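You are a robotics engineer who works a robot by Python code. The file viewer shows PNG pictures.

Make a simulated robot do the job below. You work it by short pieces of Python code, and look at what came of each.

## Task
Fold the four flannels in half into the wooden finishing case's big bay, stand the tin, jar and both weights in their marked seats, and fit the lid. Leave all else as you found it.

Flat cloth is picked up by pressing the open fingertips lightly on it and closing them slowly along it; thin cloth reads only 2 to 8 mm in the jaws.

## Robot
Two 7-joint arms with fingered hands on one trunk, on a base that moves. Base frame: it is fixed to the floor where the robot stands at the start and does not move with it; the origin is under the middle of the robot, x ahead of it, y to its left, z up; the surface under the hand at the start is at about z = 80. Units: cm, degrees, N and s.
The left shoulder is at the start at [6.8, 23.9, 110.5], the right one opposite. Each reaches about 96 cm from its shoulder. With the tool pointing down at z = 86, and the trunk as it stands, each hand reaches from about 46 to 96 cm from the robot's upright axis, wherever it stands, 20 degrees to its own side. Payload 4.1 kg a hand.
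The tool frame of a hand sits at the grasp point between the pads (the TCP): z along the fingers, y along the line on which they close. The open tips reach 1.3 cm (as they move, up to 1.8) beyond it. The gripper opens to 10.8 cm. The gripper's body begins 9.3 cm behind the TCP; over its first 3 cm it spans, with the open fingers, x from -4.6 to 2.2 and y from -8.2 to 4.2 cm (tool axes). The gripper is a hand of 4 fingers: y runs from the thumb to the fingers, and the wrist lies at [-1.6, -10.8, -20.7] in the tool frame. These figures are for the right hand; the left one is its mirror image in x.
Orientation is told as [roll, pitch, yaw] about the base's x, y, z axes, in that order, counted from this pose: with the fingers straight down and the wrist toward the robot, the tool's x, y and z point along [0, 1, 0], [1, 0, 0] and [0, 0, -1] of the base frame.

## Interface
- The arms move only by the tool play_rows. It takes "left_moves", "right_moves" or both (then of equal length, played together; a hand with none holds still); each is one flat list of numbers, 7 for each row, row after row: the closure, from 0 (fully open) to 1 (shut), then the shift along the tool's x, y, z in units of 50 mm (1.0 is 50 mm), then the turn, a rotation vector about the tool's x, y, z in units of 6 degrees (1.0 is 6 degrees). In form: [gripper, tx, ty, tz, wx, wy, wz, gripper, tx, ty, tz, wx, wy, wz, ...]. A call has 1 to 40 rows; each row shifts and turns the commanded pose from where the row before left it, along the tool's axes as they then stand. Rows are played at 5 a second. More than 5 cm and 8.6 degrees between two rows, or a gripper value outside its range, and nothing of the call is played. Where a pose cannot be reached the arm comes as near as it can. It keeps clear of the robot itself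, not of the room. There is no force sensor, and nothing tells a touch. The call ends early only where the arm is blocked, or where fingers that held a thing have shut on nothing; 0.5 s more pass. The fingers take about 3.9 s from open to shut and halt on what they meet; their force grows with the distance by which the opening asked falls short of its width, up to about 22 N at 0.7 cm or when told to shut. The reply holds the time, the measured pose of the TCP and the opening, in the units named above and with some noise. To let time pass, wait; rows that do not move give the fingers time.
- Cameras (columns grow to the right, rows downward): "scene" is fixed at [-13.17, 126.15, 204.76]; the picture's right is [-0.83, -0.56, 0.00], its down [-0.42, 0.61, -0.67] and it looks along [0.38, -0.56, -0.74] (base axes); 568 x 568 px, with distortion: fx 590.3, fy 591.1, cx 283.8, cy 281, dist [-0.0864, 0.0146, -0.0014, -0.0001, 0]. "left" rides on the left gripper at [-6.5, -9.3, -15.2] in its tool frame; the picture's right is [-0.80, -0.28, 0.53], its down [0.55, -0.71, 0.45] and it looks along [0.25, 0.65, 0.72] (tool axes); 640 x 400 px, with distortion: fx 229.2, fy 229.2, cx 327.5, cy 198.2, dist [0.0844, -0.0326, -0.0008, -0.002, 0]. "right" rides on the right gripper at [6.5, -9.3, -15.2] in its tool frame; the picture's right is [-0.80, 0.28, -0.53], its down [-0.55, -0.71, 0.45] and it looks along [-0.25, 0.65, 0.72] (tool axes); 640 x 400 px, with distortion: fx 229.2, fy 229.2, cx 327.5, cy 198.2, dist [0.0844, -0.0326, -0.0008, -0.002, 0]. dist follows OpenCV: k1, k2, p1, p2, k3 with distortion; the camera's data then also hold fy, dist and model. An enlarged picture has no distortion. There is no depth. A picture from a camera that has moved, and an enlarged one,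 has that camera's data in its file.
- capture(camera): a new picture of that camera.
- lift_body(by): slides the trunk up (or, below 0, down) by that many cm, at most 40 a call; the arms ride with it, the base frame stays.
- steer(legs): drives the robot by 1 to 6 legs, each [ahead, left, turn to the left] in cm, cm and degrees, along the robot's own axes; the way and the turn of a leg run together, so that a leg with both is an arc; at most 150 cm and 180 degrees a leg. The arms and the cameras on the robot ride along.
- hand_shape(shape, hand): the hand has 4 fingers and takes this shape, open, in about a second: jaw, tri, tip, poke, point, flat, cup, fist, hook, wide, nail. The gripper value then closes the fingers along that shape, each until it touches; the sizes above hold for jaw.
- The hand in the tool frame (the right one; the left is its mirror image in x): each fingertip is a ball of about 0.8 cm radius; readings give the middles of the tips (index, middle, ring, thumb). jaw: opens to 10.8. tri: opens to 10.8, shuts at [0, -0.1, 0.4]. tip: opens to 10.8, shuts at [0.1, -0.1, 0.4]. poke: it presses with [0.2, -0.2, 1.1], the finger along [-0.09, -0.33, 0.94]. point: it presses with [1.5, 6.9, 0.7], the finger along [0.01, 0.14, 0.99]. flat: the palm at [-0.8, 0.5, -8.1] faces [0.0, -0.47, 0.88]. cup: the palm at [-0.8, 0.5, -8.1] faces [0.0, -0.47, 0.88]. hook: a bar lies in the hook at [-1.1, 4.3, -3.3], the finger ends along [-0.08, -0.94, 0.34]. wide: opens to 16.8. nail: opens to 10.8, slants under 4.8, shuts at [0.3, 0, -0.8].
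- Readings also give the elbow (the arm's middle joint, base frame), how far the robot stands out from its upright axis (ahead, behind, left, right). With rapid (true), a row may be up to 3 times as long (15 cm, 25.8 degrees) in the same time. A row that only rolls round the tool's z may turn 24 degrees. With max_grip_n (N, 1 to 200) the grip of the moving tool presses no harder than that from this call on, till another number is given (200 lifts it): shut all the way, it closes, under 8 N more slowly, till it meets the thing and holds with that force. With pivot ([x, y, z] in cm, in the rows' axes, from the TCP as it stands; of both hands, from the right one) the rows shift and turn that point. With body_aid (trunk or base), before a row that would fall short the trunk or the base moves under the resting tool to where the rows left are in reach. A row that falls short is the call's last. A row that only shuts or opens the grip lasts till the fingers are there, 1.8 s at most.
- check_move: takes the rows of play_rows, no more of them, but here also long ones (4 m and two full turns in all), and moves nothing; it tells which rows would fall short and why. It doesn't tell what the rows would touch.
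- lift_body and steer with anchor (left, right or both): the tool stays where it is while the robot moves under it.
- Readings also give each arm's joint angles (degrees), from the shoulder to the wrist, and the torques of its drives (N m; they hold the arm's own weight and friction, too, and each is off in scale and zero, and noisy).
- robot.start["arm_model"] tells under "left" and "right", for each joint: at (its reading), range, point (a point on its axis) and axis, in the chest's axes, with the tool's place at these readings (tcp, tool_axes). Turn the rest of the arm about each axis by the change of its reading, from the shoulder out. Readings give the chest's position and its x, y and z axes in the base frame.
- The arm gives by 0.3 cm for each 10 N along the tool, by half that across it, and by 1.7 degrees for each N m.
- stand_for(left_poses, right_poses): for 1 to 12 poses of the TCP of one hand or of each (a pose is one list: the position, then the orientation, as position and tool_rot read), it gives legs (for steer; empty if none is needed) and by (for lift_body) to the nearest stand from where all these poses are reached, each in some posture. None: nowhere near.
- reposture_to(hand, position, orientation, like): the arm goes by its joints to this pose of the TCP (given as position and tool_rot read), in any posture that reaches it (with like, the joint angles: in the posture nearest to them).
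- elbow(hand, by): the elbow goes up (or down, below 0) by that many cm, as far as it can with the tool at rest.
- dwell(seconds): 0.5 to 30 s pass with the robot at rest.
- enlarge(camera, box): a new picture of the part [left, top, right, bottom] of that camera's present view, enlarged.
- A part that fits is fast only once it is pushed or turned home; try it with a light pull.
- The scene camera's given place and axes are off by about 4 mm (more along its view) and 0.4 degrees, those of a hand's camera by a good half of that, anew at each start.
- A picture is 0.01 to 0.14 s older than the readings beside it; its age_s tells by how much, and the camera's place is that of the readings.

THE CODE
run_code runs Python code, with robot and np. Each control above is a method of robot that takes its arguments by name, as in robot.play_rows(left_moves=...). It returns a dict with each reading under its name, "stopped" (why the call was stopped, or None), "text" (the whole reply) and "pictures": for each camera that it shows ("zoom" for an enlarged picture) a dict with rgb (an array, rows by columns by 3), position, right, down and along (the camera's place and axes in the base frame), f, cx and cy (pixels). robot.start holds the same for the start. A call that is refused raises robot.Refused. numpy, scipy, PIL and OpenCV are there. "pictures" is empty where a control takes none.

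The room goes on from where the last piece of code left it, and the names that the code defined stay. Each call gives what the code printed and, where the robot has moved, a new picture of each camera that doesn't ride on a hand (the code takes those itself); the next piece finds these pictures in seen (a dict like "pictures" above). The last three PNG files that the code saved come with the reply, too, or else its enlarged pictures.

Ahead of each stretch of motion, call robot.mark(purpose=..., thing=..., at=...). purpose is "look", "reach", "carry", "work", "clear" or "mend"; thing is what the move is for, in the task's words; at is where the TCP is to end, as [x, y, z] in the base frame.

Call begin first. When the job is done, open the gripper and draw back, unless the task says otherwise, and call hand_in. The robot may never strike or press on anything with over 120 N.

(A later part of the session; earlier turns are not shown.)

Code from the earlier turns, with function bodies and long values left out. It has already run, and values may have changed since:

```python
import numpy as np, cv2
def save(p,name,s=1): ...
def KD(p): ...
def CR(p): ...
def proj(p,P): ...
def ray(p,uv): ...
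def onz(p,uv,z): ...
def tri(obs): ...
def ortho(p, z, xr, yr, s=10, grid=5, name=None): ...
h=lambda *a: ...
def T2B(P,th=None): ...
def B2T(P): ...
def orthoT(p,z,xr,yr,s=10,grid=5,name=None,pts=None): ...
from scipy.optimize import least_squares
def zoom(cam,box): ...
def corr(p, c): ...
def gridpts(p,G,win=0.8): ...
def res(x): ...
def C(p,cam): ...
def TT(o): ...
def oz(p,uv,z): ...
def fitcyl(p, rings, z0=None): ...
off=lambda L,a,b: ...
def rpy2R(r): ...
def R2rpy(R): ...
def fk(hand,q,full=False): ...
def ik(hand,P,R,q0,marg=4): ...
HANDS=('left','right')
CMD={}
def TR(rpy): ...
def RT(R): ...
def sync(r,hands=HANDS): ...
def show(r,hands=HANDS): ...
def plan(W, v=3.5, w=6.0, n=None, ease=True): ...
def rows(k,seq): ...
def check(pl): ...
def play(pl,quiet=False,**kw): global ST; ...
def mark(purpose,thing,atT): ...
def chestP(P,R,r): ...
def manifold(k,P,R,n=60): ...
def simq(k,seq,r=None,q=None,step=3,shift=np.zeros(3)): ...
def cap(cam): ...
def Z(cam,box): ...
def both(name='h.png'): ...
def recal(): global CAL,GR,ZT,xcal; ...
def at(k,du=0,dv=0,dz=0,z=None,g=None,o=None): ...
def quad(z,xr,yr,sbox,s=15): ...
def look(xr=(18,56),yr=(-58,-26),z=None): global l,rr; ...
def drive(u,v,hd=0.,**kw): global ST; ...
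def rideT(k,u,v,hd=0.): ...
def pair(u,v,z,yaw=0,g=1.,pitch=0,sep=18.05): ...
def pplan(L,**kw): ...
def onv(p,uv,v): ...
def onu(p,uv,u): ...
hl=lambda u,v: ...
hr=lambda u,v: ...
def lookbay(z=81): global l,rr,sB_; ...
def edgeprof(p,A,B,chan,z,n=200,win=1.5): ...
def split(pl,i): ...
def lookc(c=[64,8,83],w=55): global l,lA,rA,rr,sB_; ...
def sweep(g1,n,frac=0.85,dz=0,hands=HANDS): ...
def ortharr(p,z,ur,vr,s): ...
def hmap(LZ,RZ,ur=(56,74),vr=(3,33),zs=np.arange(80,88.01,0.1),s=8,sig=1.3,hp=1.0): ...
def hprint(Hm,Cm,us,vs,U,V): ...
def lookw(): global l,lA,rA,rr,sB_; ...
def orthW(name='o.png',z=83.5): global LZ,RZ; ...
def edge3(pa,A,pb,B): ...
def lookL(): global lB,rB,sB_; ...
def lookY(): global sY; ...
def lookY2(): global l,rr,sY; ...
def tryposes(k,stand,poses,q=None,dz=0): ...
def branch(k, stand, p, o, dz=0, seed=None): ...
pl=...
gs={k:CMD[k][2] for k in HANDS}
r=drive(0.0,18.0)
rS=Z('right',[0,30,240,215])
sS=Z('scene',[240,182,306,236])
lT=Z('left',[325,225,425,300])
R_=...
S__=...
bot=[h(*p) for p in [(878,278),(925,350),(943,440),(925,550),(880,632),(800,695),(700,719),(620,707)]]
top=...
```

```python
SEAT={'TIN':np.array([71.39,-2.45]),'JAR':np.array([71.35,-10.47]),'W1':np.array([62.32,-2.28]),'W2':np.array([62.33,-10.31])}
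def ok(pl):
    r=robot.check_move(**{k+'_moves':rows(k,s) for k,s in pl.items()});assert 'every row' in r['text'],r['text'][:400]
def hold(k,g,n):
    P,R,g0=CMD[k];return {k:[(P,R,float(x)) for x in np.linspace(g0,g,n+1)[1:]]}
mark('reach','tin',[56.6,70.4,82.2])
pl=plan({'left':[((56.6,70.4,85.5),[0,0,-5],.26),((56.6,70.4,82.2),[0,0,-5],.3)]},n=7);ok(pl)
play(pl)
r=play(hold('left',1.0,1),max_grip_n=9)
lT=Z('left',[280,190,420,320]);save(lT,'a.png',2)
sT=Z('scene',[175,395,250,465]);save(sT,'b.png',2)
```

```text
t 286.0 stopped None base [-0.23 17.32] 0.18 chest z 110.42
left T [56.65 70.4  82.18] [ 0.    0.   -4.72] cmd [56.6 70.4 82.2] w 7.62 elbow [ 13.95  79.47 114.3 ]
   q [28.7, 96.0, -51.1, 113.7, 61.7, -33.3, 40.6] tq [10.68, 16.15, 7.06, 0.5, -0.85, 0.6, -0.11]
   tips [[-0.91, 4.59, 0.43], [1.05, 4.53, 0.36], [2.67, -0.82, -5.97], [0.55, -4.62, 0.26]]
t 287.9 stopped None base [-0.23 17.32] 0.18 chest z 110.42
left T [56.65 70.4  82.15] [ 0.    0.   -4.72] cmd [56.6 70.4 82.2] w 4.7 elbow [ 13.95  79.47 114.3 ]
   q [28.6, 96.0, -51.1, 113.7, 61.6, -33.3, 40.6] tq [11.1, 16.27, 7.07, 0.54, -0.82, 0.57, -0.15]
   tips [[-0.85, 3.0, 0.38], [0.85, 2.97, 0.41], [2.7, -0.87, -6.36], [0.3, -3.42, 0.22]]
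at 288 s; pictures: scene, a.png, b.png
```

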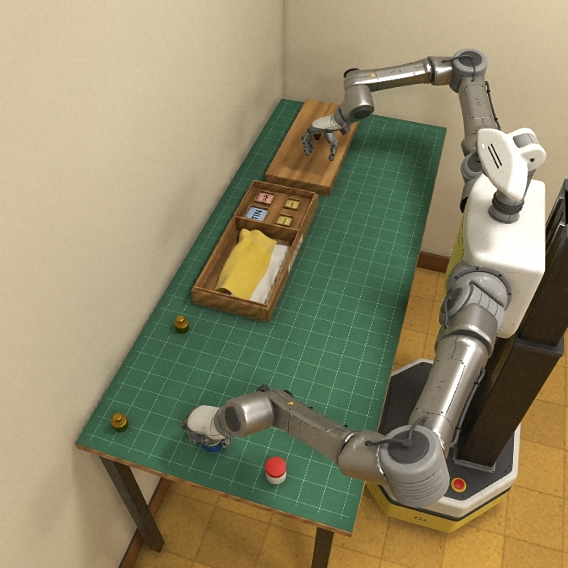

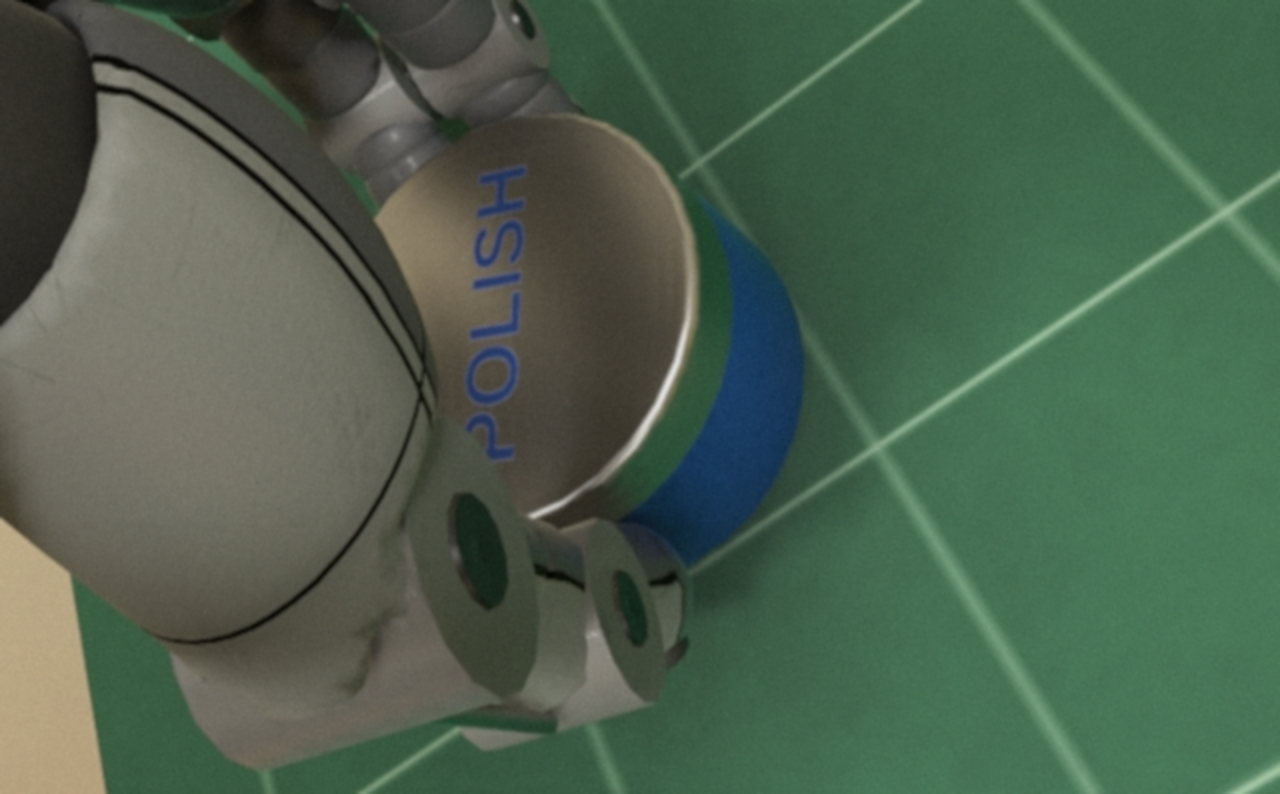

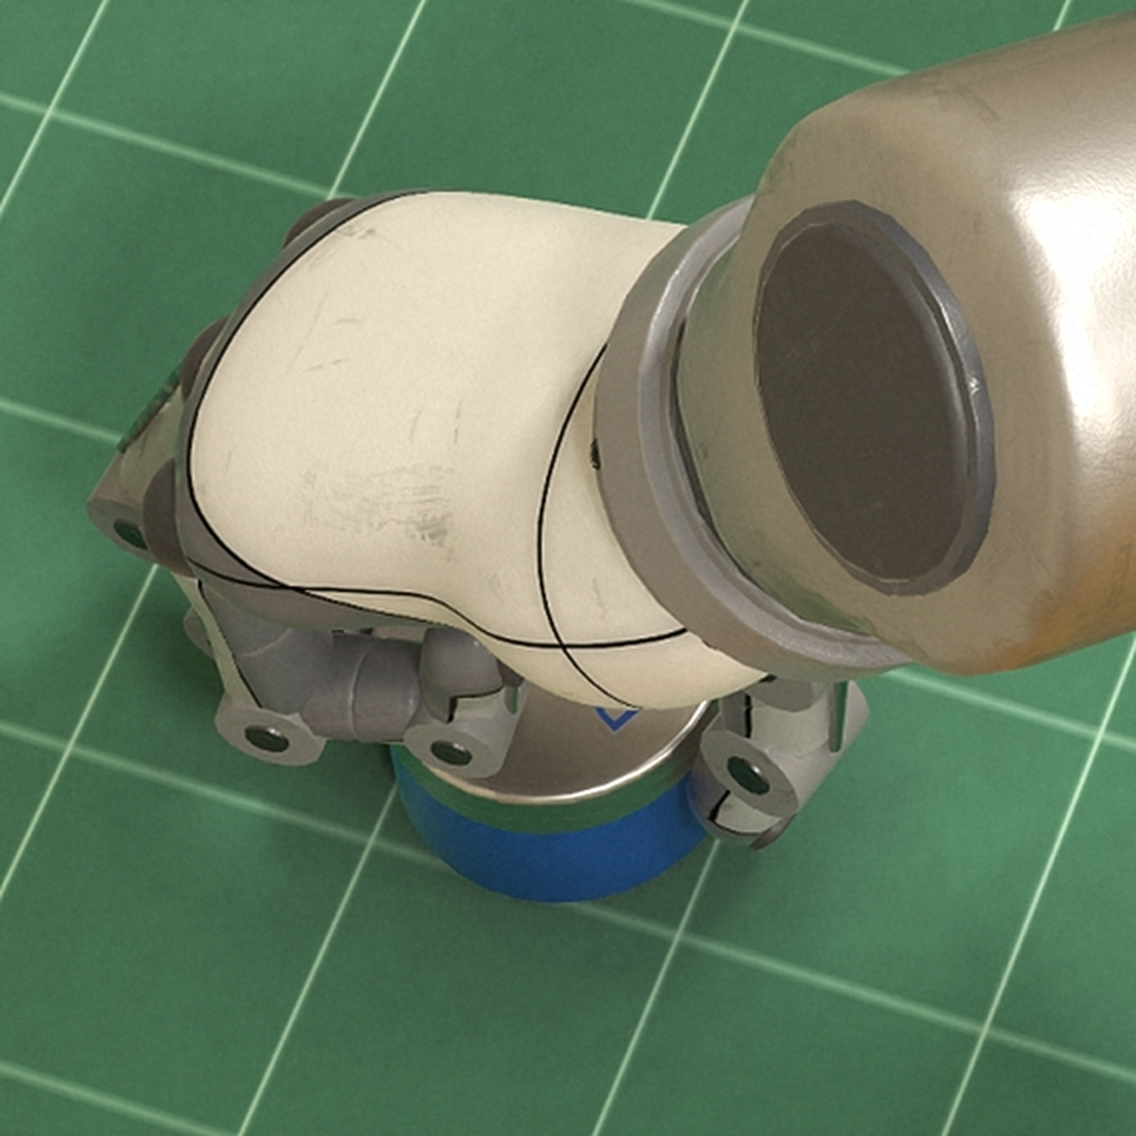

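```python
c=SEAT['TIN']
mark('carry','tin',[c[0],c[1],85.95])
pl=plan({'left':[((56.9,69.8,87.5),[0,0,-6],1),((61,48,92.5),[0,0,-17],1),((67,15,92.5),[0,0,-36],1),((c[0]-.1,c[1]+.5,90.5),[0,0,-45],1),((c[0],c[1],87.5),[0,0,-45],1)]},v=4.0);ok(pl)
play(pl)
def lookS(name):
    global lT,rT
    c=SEAT[name]
    lT=Z('left',[280,190,420,320]);save(lT,'a.png',2)
    p=cap('right');uv=proj(p,T2B([c[0],c[1],85.5]))[0];w=62
    x0=max(0,uv[0]-w);y0=max(0,uv[1]-w*.63)
    rT=Z('right',[x0,y0,x0+2*w,y0+w*1.26]);save(rT,'b.png',2)
lookS('TIN')
```

```text
t 294.3 stopped None base [-0.23 17.32] 0.18 chest z 110.51
left T [71.51 -2.41 87.55] [  0.    -0.2  -44.82] cmd [71.39 -2.45 87.5 ] w 4.65 elbow [ 46.13  35.42 105.2 ]
   q [80.5, 9.8, -66.2, 70.3, 57.4, -60.8, 32.9] tq [24.07, 5.54, 6.4, 2.19, -0.94, 0.58, -0.14]
   tips [[-0.85, 3.0, 0.38], [1.05, 2.92, 0.41], [2.75, -0.41, -7.17], [0.3, -3.42, 0.22]]
at 294 s; pictures: scene, a.png, b.png
```

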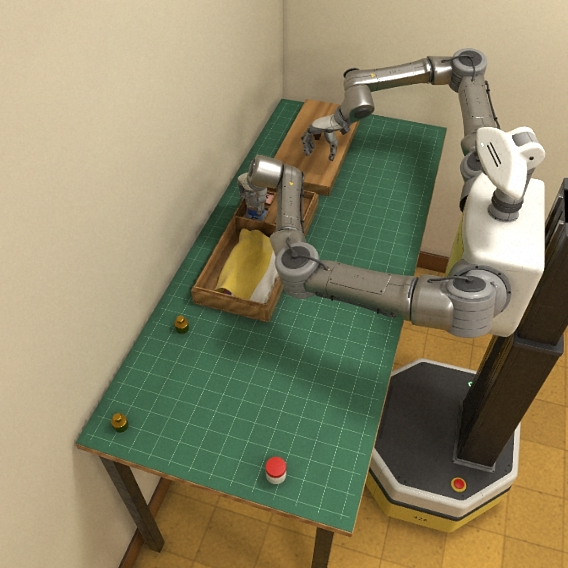

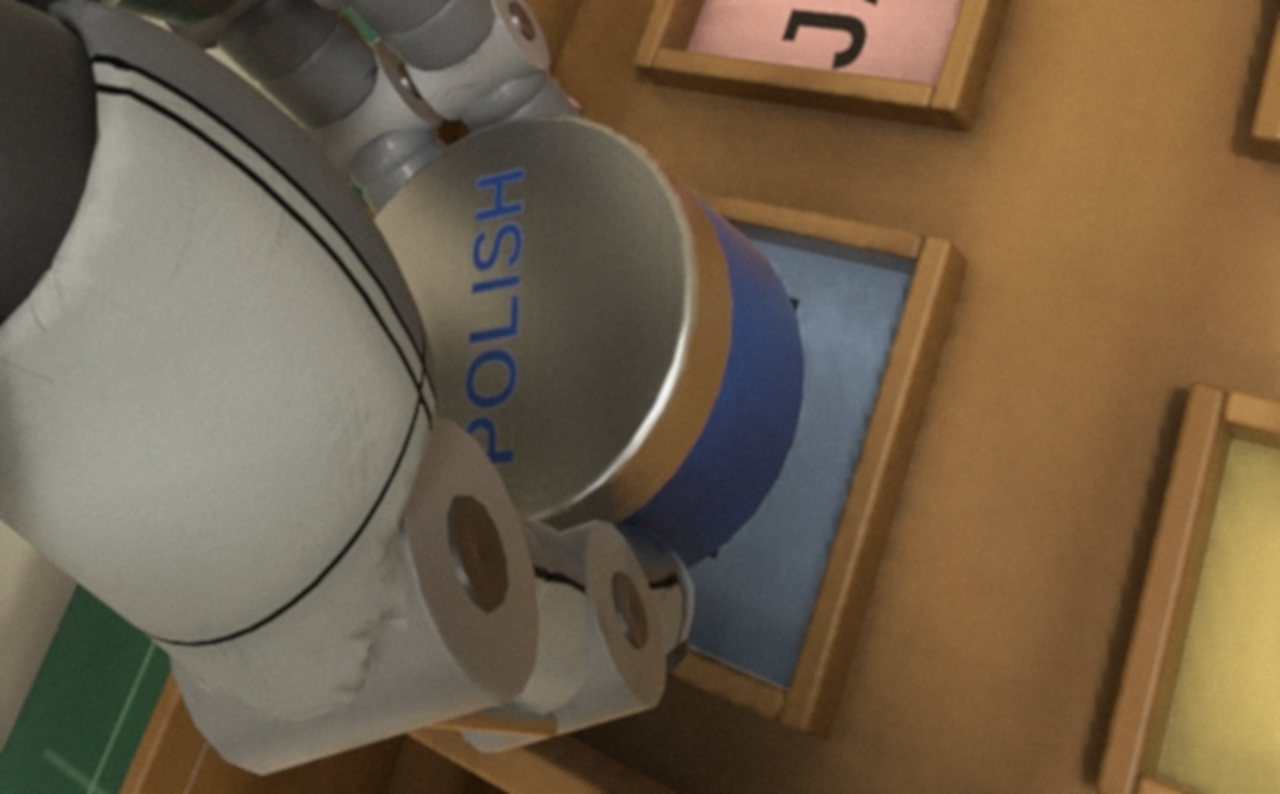

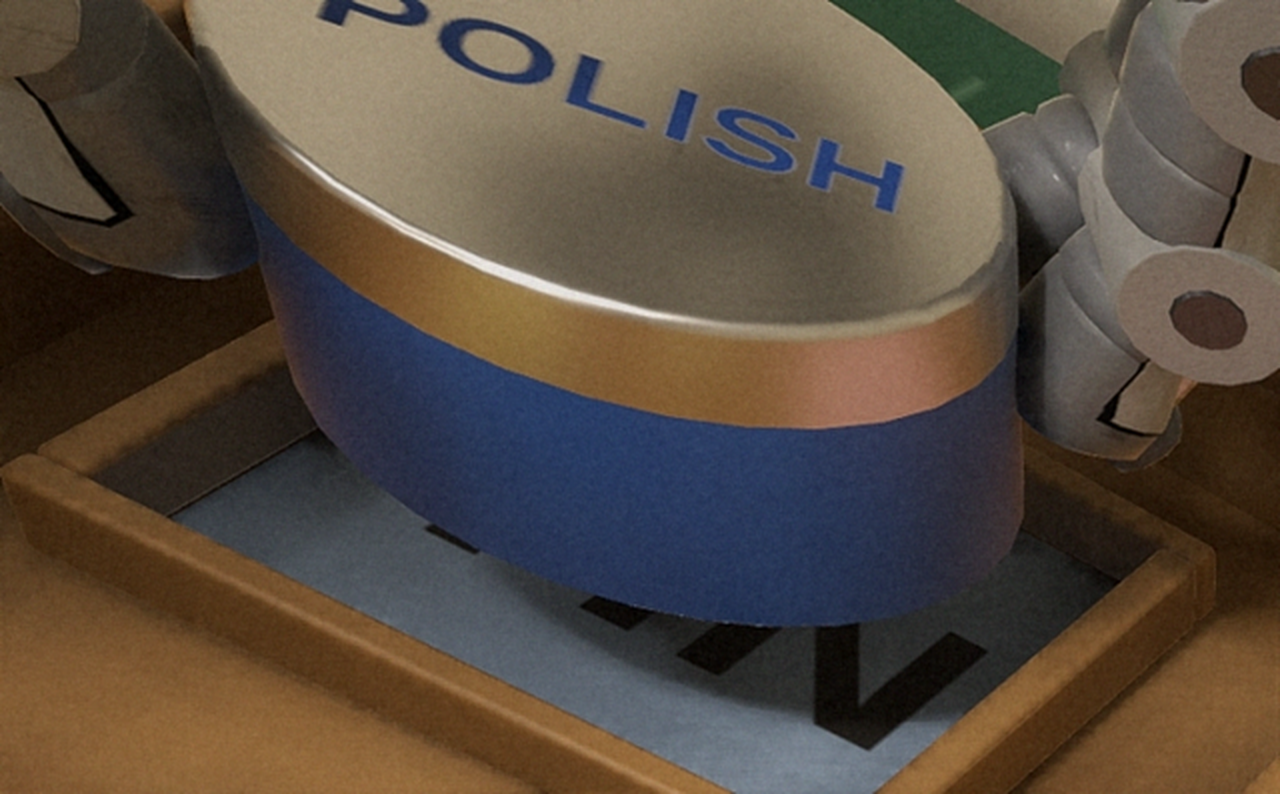

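```python
def fitring(obs,x0,r=None):
    def rs(x):
        o=[]
        for p,uv in obs:
            P=B2T(onz(p,[h(*q) for q in uv],x[2]));o+=list(np.linalg.norm(P[:,:2]-x[:2],axis=1)-(r or x[3]))
        return o
    f=least_squares(rs,x0);return f.x.round(2),round(abs(f.fun).max(),3)
Lb=[(760,252),(790,300),(803,370),(795,430),(770,490),(735,535),(695,562)]
Rb=[(315,425),(380,487),(480,553),(590,597),(700,620),(800,627),(900,612),(985,580),(1018,530)]
print(fitring([(lT,Lb),(rT,Rb)],[71.4,-2.4,85,2.7]))
print(fitring([(lT,Lb),(rT,Rb)],[71.4,-2.4,85,2.7],2.7))
for z in (84.9,85.0,85.1):
  for nm,ob in (('L',(lT,Lb)),('R',(rT,Rb))):
    P=B2T(onz(ob[0],[h(*q) for q in ob[1]],z));f=least_squares(lambda c:np.linalg.norm(P[:,:2]-c,axis=1)-2.7,[71.4,-2.4]);print(z,nm,f.x.round(2),abs(f.fun).max().round(3))
print('seat corners, left cam: TIN NR,NL',oz(lT,[h(951,241),h(812,728)],84.2),'JAR FL,NL',oz(lT,[h(637,62),h(955,111)],84.2),'W1 FR',oz(lT,[h(1194,384)],84.2))
print('right cam TIN NL, FR',oz(rT,[h(0,468),h(1213,548)],84.2))
```

```text
(array([71.4 , -2.51, 85.5 ,  2.74]), np.float64(0.076))
(array([71.36, -2.52, 85.49,  2.7 ]), np.float64(0.073))
84.9 L [71.59 -2.56] 0.022
84.9 R [71.89 -2.2 ] 0.044
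85.0 L [71.55 -2.55] 0.021
85.0 R [71.8  -2.26] 0.042
85.1 L [71.5  -2.53] 0.019
85.1 R [71.72 -2.32] 0.041
seat corners, left cam: TIN NR,NL [[67.9  -5.83 84.2 ]
 [67.84  0.66 84.2 ]] JAR FL,NL [[73.93 -7.81 84.2 ]
 [68.39 -7.73 84.2 ]] W1 FR [[64.56 -4.68 84.2 ]]
right cam TIN NL, FR [[68.15  0.9  84.2 ]
 [74.74 -5.72 84.2 ]]
at 294 s; pictures: none, as the robot has not moved
```

```python
pl=plan({'left':[at('left',-0.21,-0.05,-0.5),at('left',-0.21,-0.05,-1.7)]},n=6)
play(pl)
lookS('TIN')
```

```text
t 296.0 stopped None base [-0.23 17.32] 0.18 chest z 110.4
left T [71.28 -2.54 85.8 ] [  0.    -0.2  -44.82] cmd [71.18 -2.5  85.8 ] w 4.65 elbow [ 46.06  35.55 104.6 ]
   q [79.8, 9.7, -68.2, 70.3, 57.0, -59.0, 33.9] tq [23.76, 5.82, 6.67, 2.48, -1.0, 0.58, -0.12]
   tips [[-0.85, 3.0, 0.38], [1.05, 2.92, 0.41], [2.75, -0.41, -7.17], [0.3, -3.42, 0.22]]
at 296 s; pictures: scene, a.png, b.png
```

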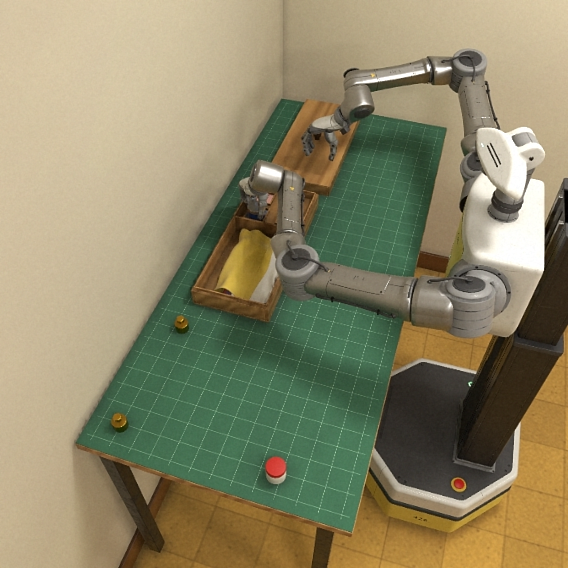

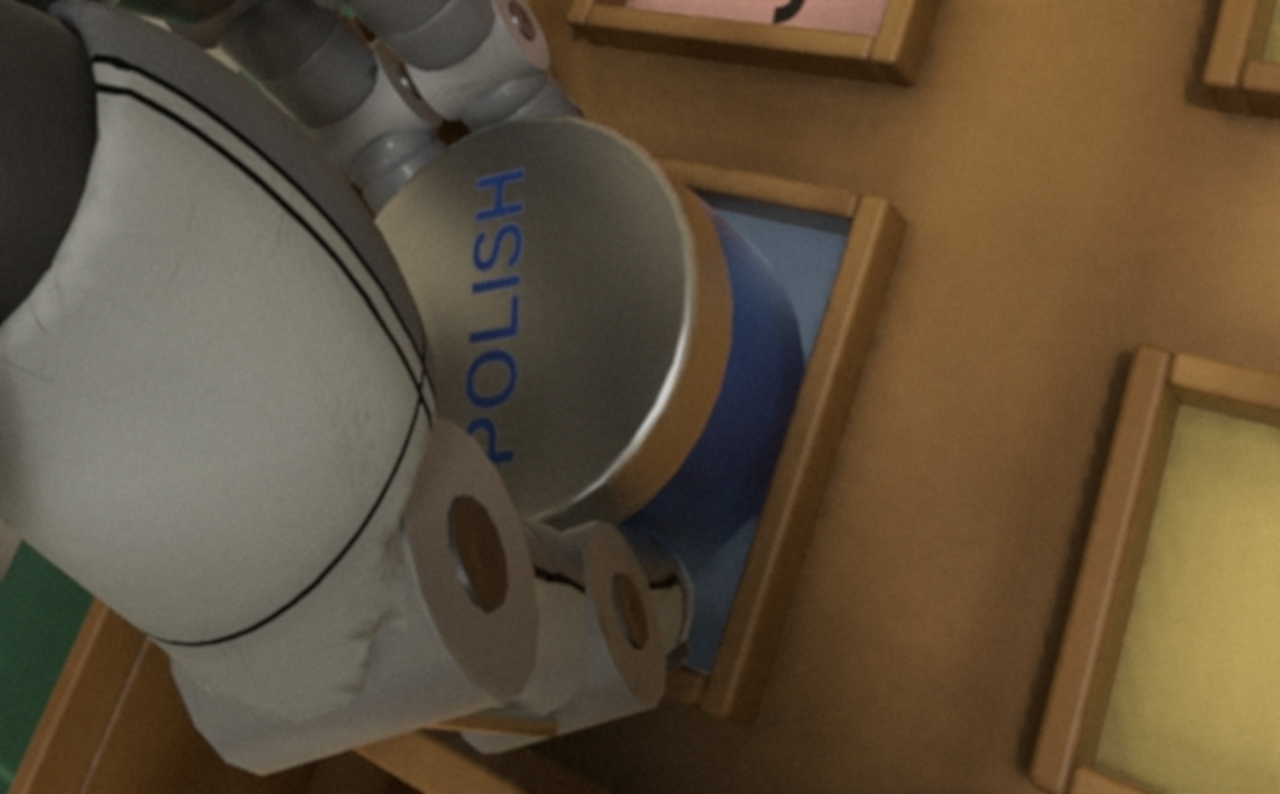

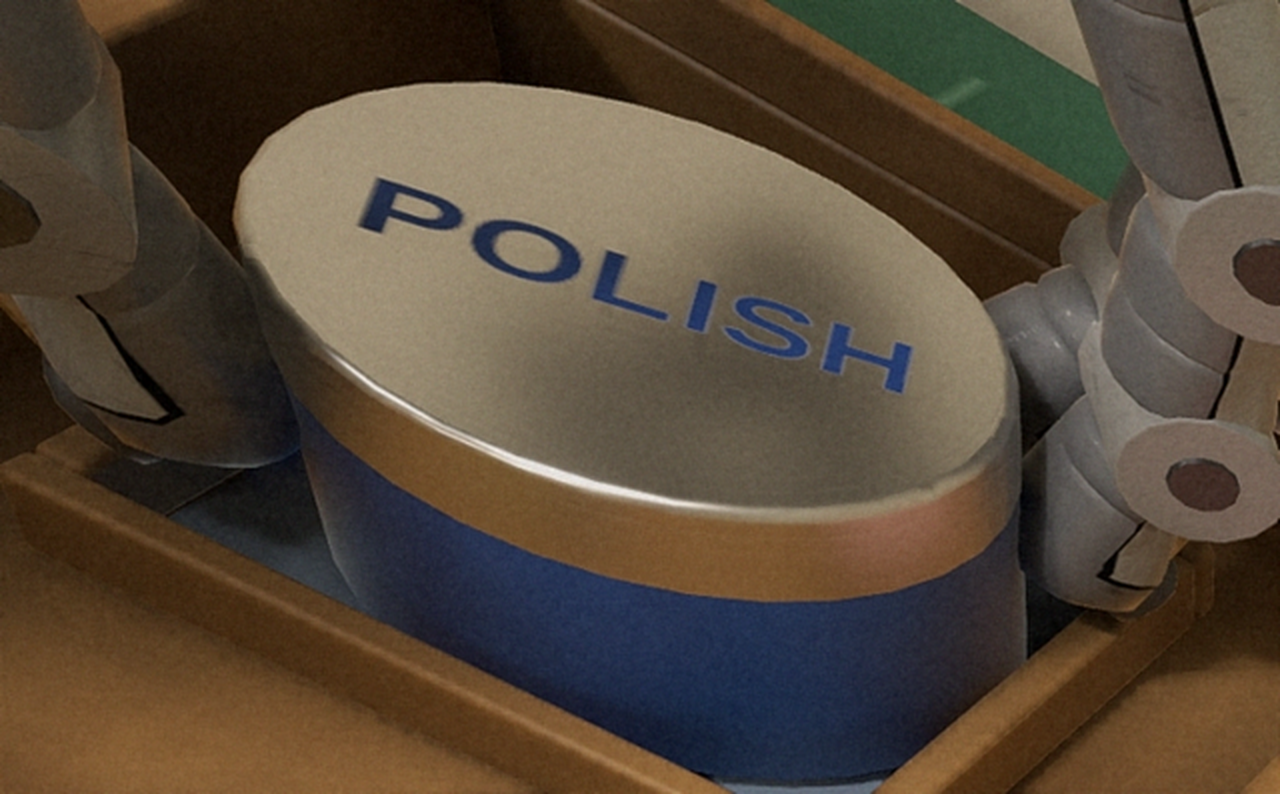

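```python
play(plan({'left':[at('left',0,0,-0.17)]},n=1,ease=False),quiet=True)
mark('clear','tin',[71.2,-2.5,92])
r=play(hold('left',0.41,1),quiet=True);print(r['left_width'],r['stopped'])
pl=plan({'left':[at('left',0,0,4.0,g=.41),((69.5,3,93),[0,0,-43],.38)]},v=3.2,ease=False);ok(pl);r=play(pl,quiet=True);assert not r['stopped']
mark('reach','jar',[40.1,73.5,90.5])
pl=plan({'left':[((62,28,94),[0,0,-32],.33),((51,58,93),[0,0,-18],.3),((40.6,73.3,90.5),[0,0,-12],.28)]},v=4.3);ok(pl)
play(pl)
lT=Z('left',[310,210,430,310]);save(lT,'a.png',2)
rS=Z('right',[0,20,240,205]);save(rS,'b.png',2)
```

```text
6.61 None
t 305.4 stopped None base [-0.23 17.32] 0.18 chest z 110.23
left T [40.64 73.3  90.43] [  0.    -0.3  -12.22] cmd [40.6 73.3 90.5] w 7.9 elbow [  2.6   73.39 131.6 ]
   q [32.0, 129.1, -63.5, 130.7, 105.1, -12.9, 0.9] tq [4.45, 13.91, 4.98, -1.13, -0.64, 0.66, -0.13]
   tips [[-0.9, 4.58, 0.46], [0.93, 4.6, 0.42], [2.71, -0.77, -5.96], [0.52, -4.62, 0.31]]
at 305 s; pictures: scene, a.png, b.png
```

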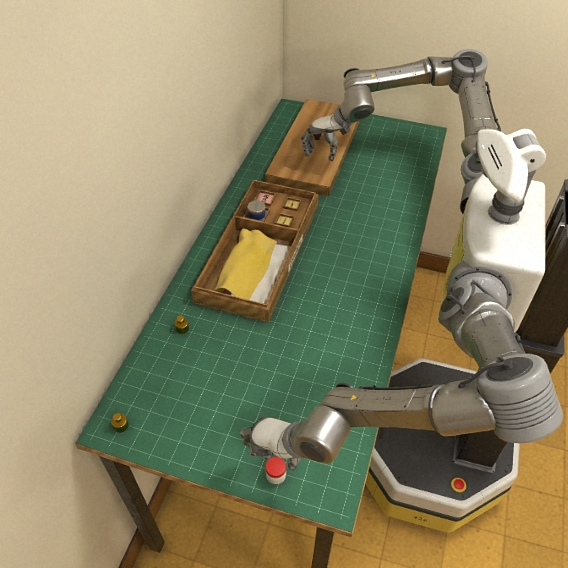

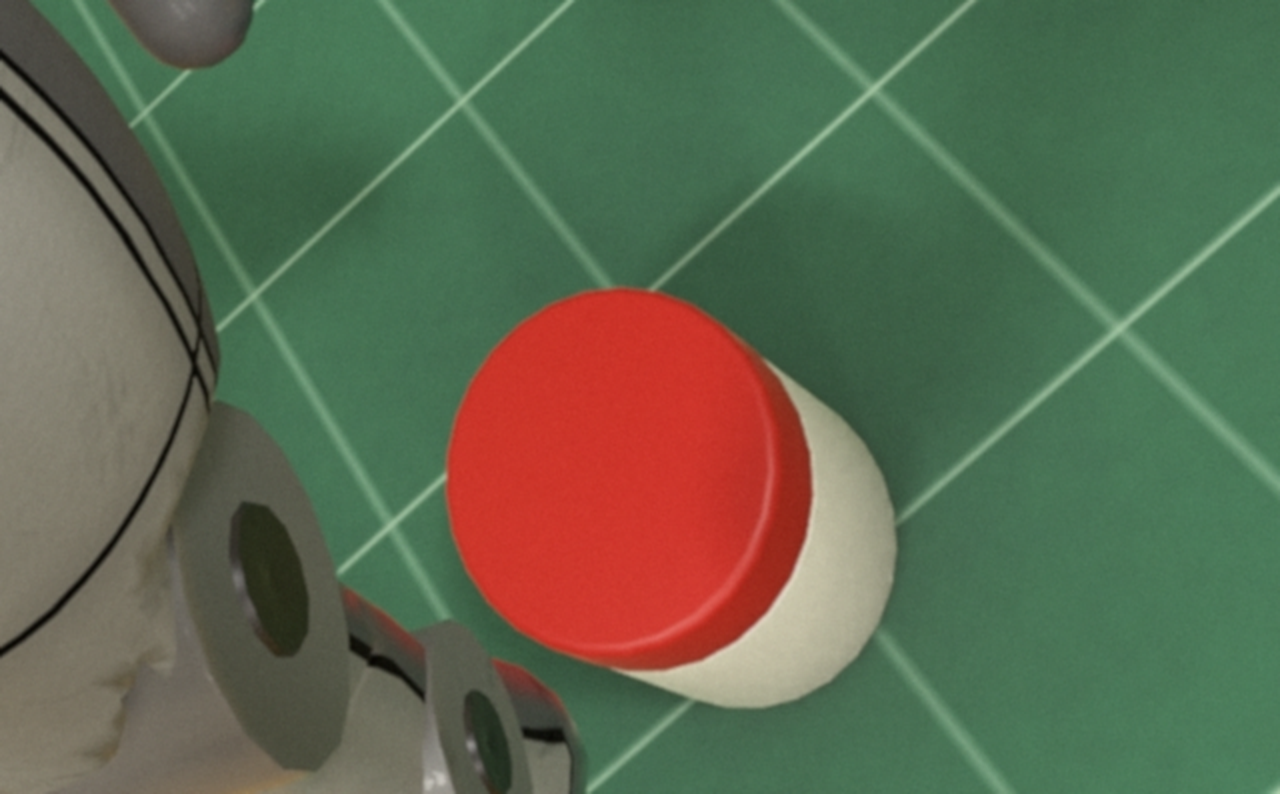

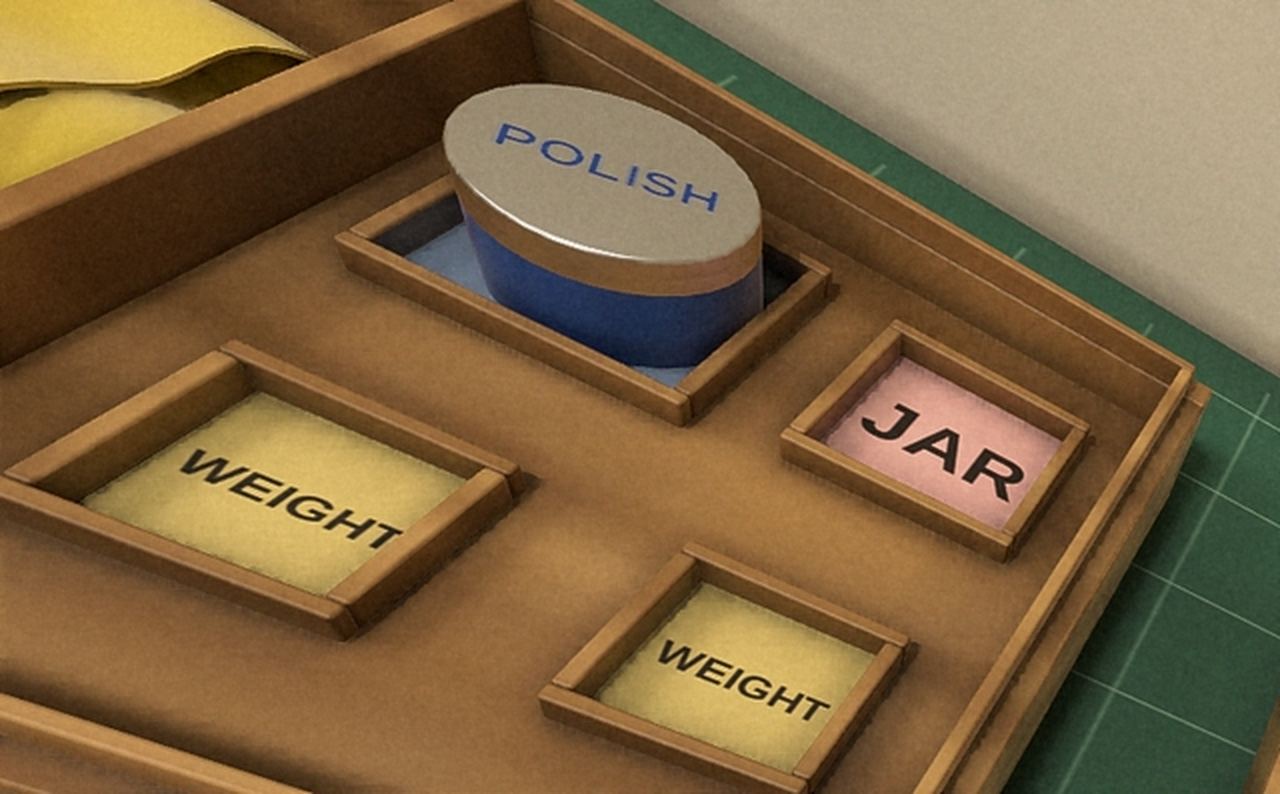

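```python
bot=[h(*p) for p in [(840,418),(880,470),(896,540),(884,610),(850,668),(800,700),(750,709),(700,701)]]
capb=[h(*p) for p in [(790,395),(811,480),(800,555),(765,615),(715,655),(660,670)]]
top=[h(*p) for p in [(620,288),(690,305),(745,345),(560,303),(490,355),(447,470),(465,565),(520,630)]]
print(fitcyl(lT,[(bot,0),(capb,1),(top,1)]))
print(fitcyl(lT,[(bot,0),(capb,0),(top,0)]))
pl=plan({'left':[((40.3,73.45,86.5),[0,0,-12],.33),((40.3,73.45,83.0),[0,0,-12],.38)]},n=7)
r=check(pl);simq('left',pl['left'],step=2)
```

```text
(array([40.32, 73.52, 83.14, 84.12,  2.21,  2.23]), np.float64(0.029453284207503483))
(array([40.34, 73.53, 83.05, 84.09,  2.23]), np.float64(0.041656792900086614))
every row is in reach
left fingertips at the last pose, as now bent (base frame): [[22.9, 81.2, 82.6], [22.7, 83.0, 82.6], [17.3, 84.4, 89.0], [13.6, 81.9, 82.7]]
   left 0 [ 31. 128. -63. 130. 103. -12.   3.] 0.0 [  3.08  73.51 131.28]
   left 2 [ 26. 126. -65. 130.  89.  -7.  13.] 0.0 [  4.21  74.11 130.53]
   left 4 [ 35. 123. -79. 129.  68.  -6.  29.] 0.0 [  3.94  75.59 127.84]
   left 6 [ 45. 120. -91. 128.  55.  -6.  37.] 0.0 [  3.95  76.48 125.93]
at 305 s; pictures: scene
```

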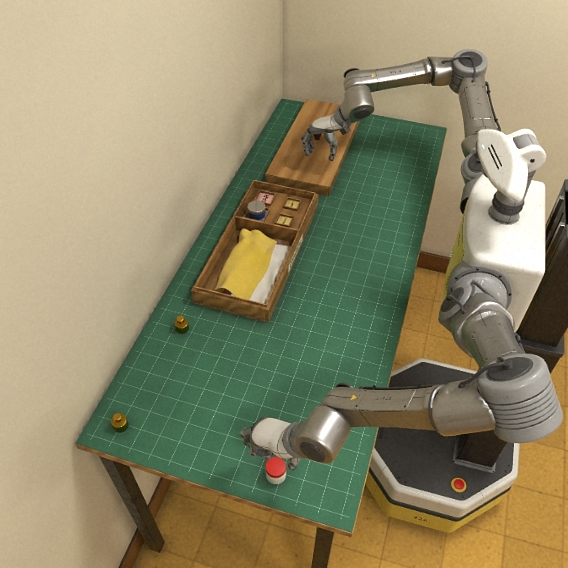

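```python
mark('reach','jar',[40.3,73.52,82.9])
pl=plan({'left':[((40.3,73.52,86.5),[0,0,-12],.33),((40.3,73.52,82.9),[0,0,-12],.38)]},n=8);ok(pl)
r=play(pl);assert not r['stopped']
assert np.linalg.norm(B2T(r['left_position'])-[40.3,73.52,82.9])<0.4
r=play(hold('left',1.0,1),max_grip_n=9)
lT=Z('left',[280,190,420,320]);save(lT,'a.png',2)
```

```text
t 307.4 stopped None base [-0.23 17.32] 0.18 chest z 110.43
left T [40.32 73.51 82.9 ] [  0.     0.   -11.82] cmd [40.3  73.52 82.9 ] w 6.92 elbow [  3.77  76.7  125.9 ]
   q [47.0, 120.4, -93.6, 127.7, 50.6, -5.6, 41.3] tq [4.73, 12.55, 4.92, 0.06, -0.4, 0.55, -0.18]
   tips [[-0.93, 4.11, 0.43], [0.88, 4.2, 0.41], [2.78, -0.73, -5.98], [0.32, -4.17, 0.27]]
t 309.5 stopped None base [-0.23 17.32] 0.18 chest z 110.43
left T [40.29 73.53 82.9 ] [  0.     0.   -11.82] cmd [40.3  73.52 82.9 ] w 3.56 elbow [  3.77  76.7  125.9 ]
   q [46.9, 120.4, -93.5, 127.7, 50.8, -5.6, 41.2] tq [5.39, 12.48, 4.91, 0.01, -0.47, 0.54, -0.12]
   tips [[-1.06, 2.4, 0.54], [0.99, 2.43, 0.42], [2.68, -0.73, -6.55], [0.22, -2.93, 0.33]]
at 310 s; pictures: scene, a.png
```

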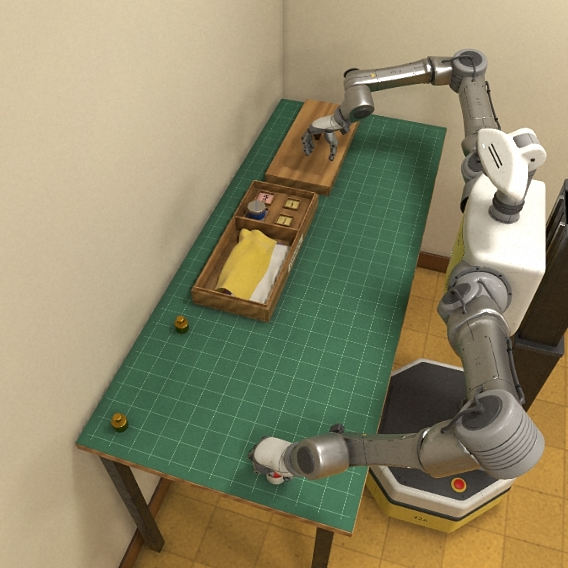

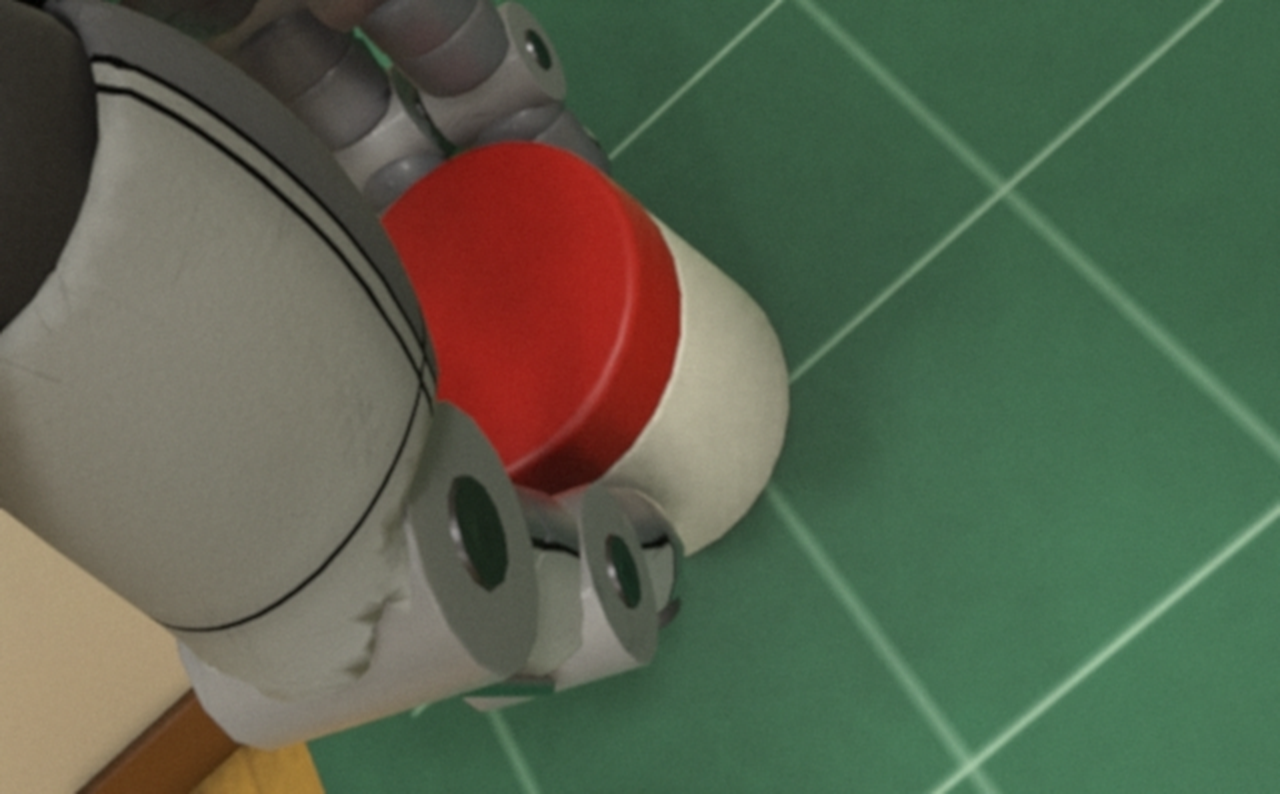

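```python
c=SEAT['JAR']+[-0.2,-0.05]
mark('carry','jar',[c[0],c[1],86.35])
pl=plan({'left':[((41.3,72.3,87.5),[0,0,-12],1),((50,55,93),[0,0,-18],1),((62,22,94),[0,0,-33],1),((c[0]-.6,c[1]+2.2,92.3),[0,0,-45],1),((c[0],c[1],90),[0,0,-45],1),((c[0],c[1],88.0),[0,0,-45],1)]},v=4.0);ok(pl)
play(pl)
lookS('JAR')
```

```text
t 317.0 stopped None base [-0.23 17.32] 0.18 chest z 110.39
left T [ 71.27 -10.52  87.99] [  0.2   -0.1  -44.82] cmd [ 71.15 -10.52  88.  ] w 3.64 elbow [ 44.29  26.59 109.8 ]
   q [91.6, -1.1, -76.4, 52.5, 69.3, -52.1, 32.9] tq [23.24, 7.62, 5.16, 1.1, -0.99, 0.55, -0.14]
   tips [[-1.04, 2.39, 0.43], [0.94, 2.38, 0.38], [2.65, -0.41, -7.09], [0.22, -2.93, 0.33]]
at 317 s; pictures: scene, a.png, b.png
```

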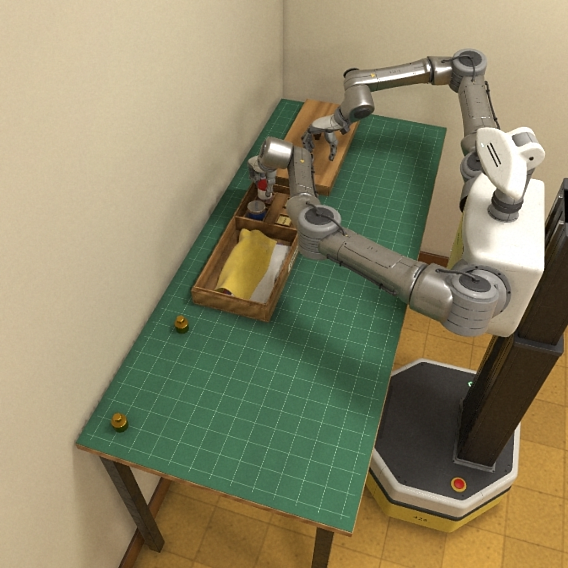

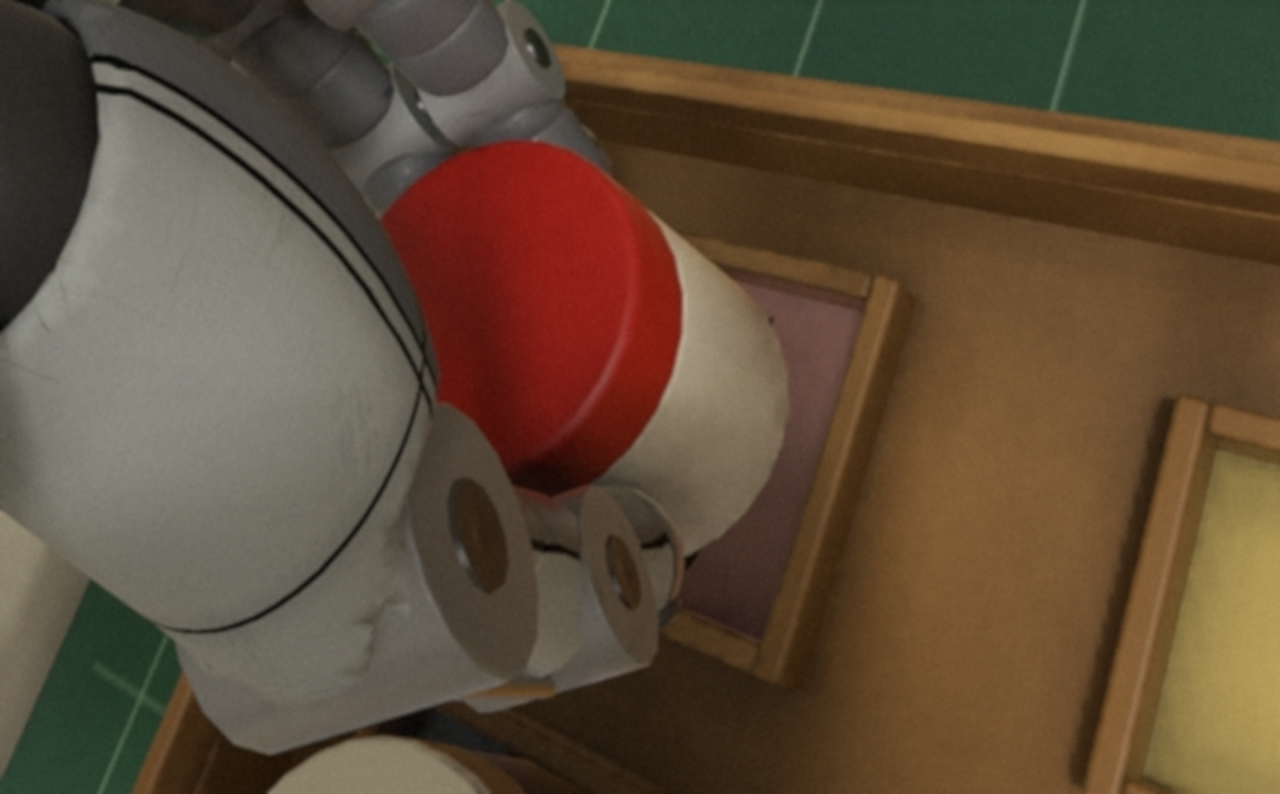

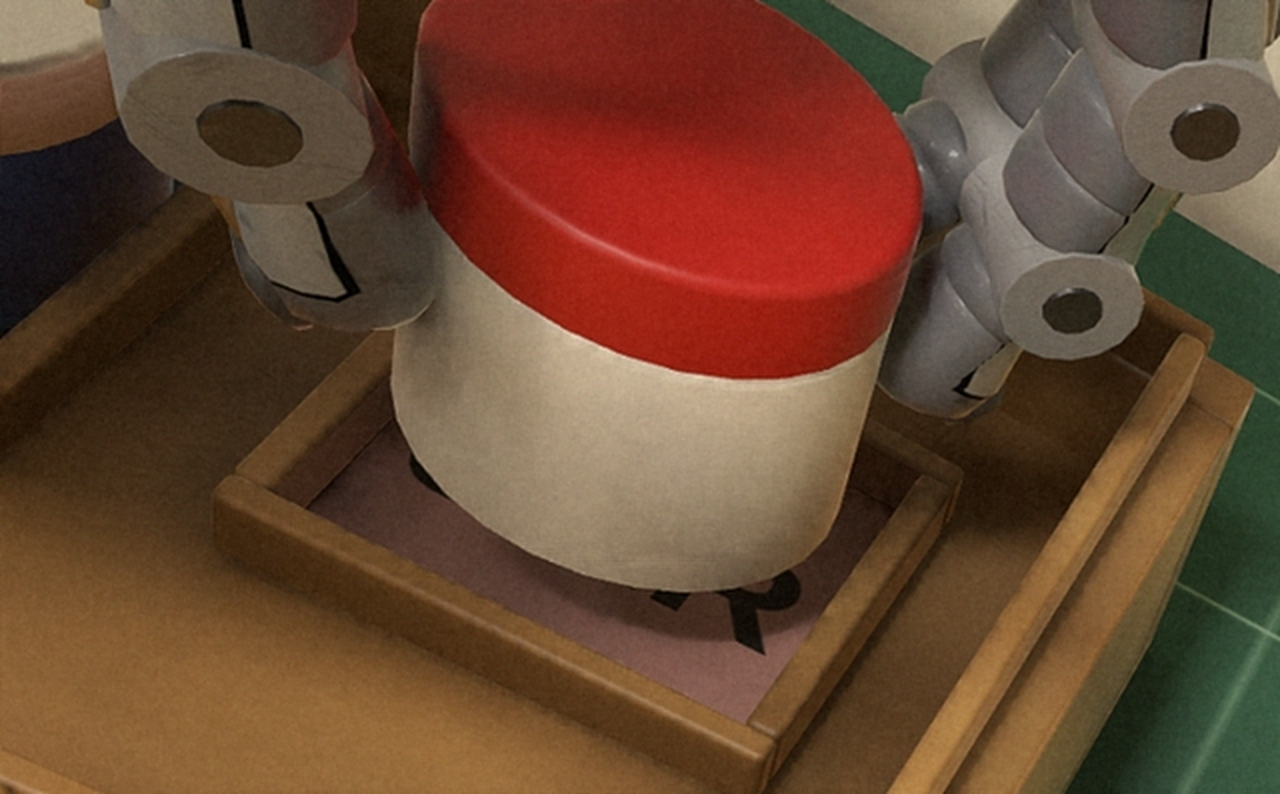

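```python
def offs(name,half,rad,Lb,Rb,Lc,Rc,zs):
    c=SEAT[name];sg={'FL':(1,1),'FR':(1,-1),'NL':(-1,1),'NR':(-1,-1)}
    res={}
    for nm,p,b,cs in (('L',lT,Lb,Lc),('R',rT,Rb,Rc)):
        e=np.array([oz(p,[h(*q)],84.2)[0][:2]-np.array(sg[k])*half for k,q in cs.items()]);print(nm,'seat centre',e.round(2).tolist());e=e.mean(0)
        for z in zs:
            P=B2T(onz(p,[h(*q) for q in b],z));f=least_squares(lambda c:np.linalg.norm(P[:,:2]-c,axis=1)-rad,c);res[nm,z]=(f.x-e).round(2),abs(f.fun).max().round(2)
    for z in zs: print(z,'L',*res['L',z],'R',*res['R',z])
offs('JAR',2.8,2.21,[(745,288),(775,335),(789,395),(780,455),(755,503),(715,540),(690,554)],[(395,410),(420,465),(470,517),(550,562),(640,587),(710,590),(780,573),(825,540)],
 dict(NR=(899,280),NL=(773,682)),dict(NL=(213,487),NR=(768,760),FR=(963,470)),(84.7,84.85,85.0,85.15))
```

```text
L seat centre [[71.2, -10.53], [71.25, -10.52]]
R seat centre [[71.51, -10.43], [71.47, -10.54], [71.45, -10.49]]
84.7 L [ 0.06 -0.01] 0.03 R [0.14 0.11] 0.03
84.85 L [-0.01  0.01] 0.03 R [0.02 0.07] 0.02
85.0 L [-0.08  0.03] 0.03 R [-0.1   0.02] 0.01
85.15 L [-0.15  0.05] 0.03 R [-0.22 -0.02] 0.01
at 317 s; pictures: none, as the robot has not moved
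```

```python
pl=plan({'left':[at('left',0.03,-0.02,-1.62)]},n=5)
play(pl)
lookS('JAR')
```

```text
t 318.5 stopped None base [-0.23 17.32] 0.18 chest z 110.84
left T [ 71.25 -10.54  86.45] [  0.2   -0.2  -44.92] cmd [ 71.18 -10.54  86.38] w 3.67 elbow [ 44.21  26.3  111.4 ]
   q [94.2, -0.9, -85.9, 52.3, 75.9, -45.7, 35.4] tq [23.23, 7.52, 4.95, -0.3, -0.77, 0.38, -0.2]
   tips [[-0.93, 2.3, 0.36], [0.89, 2.34, 0.49], [2.65, -0.41, -7.09], [0.21, -3.06, 0.26]]
at 318 s; pictures: scene, a.png, b.png
```

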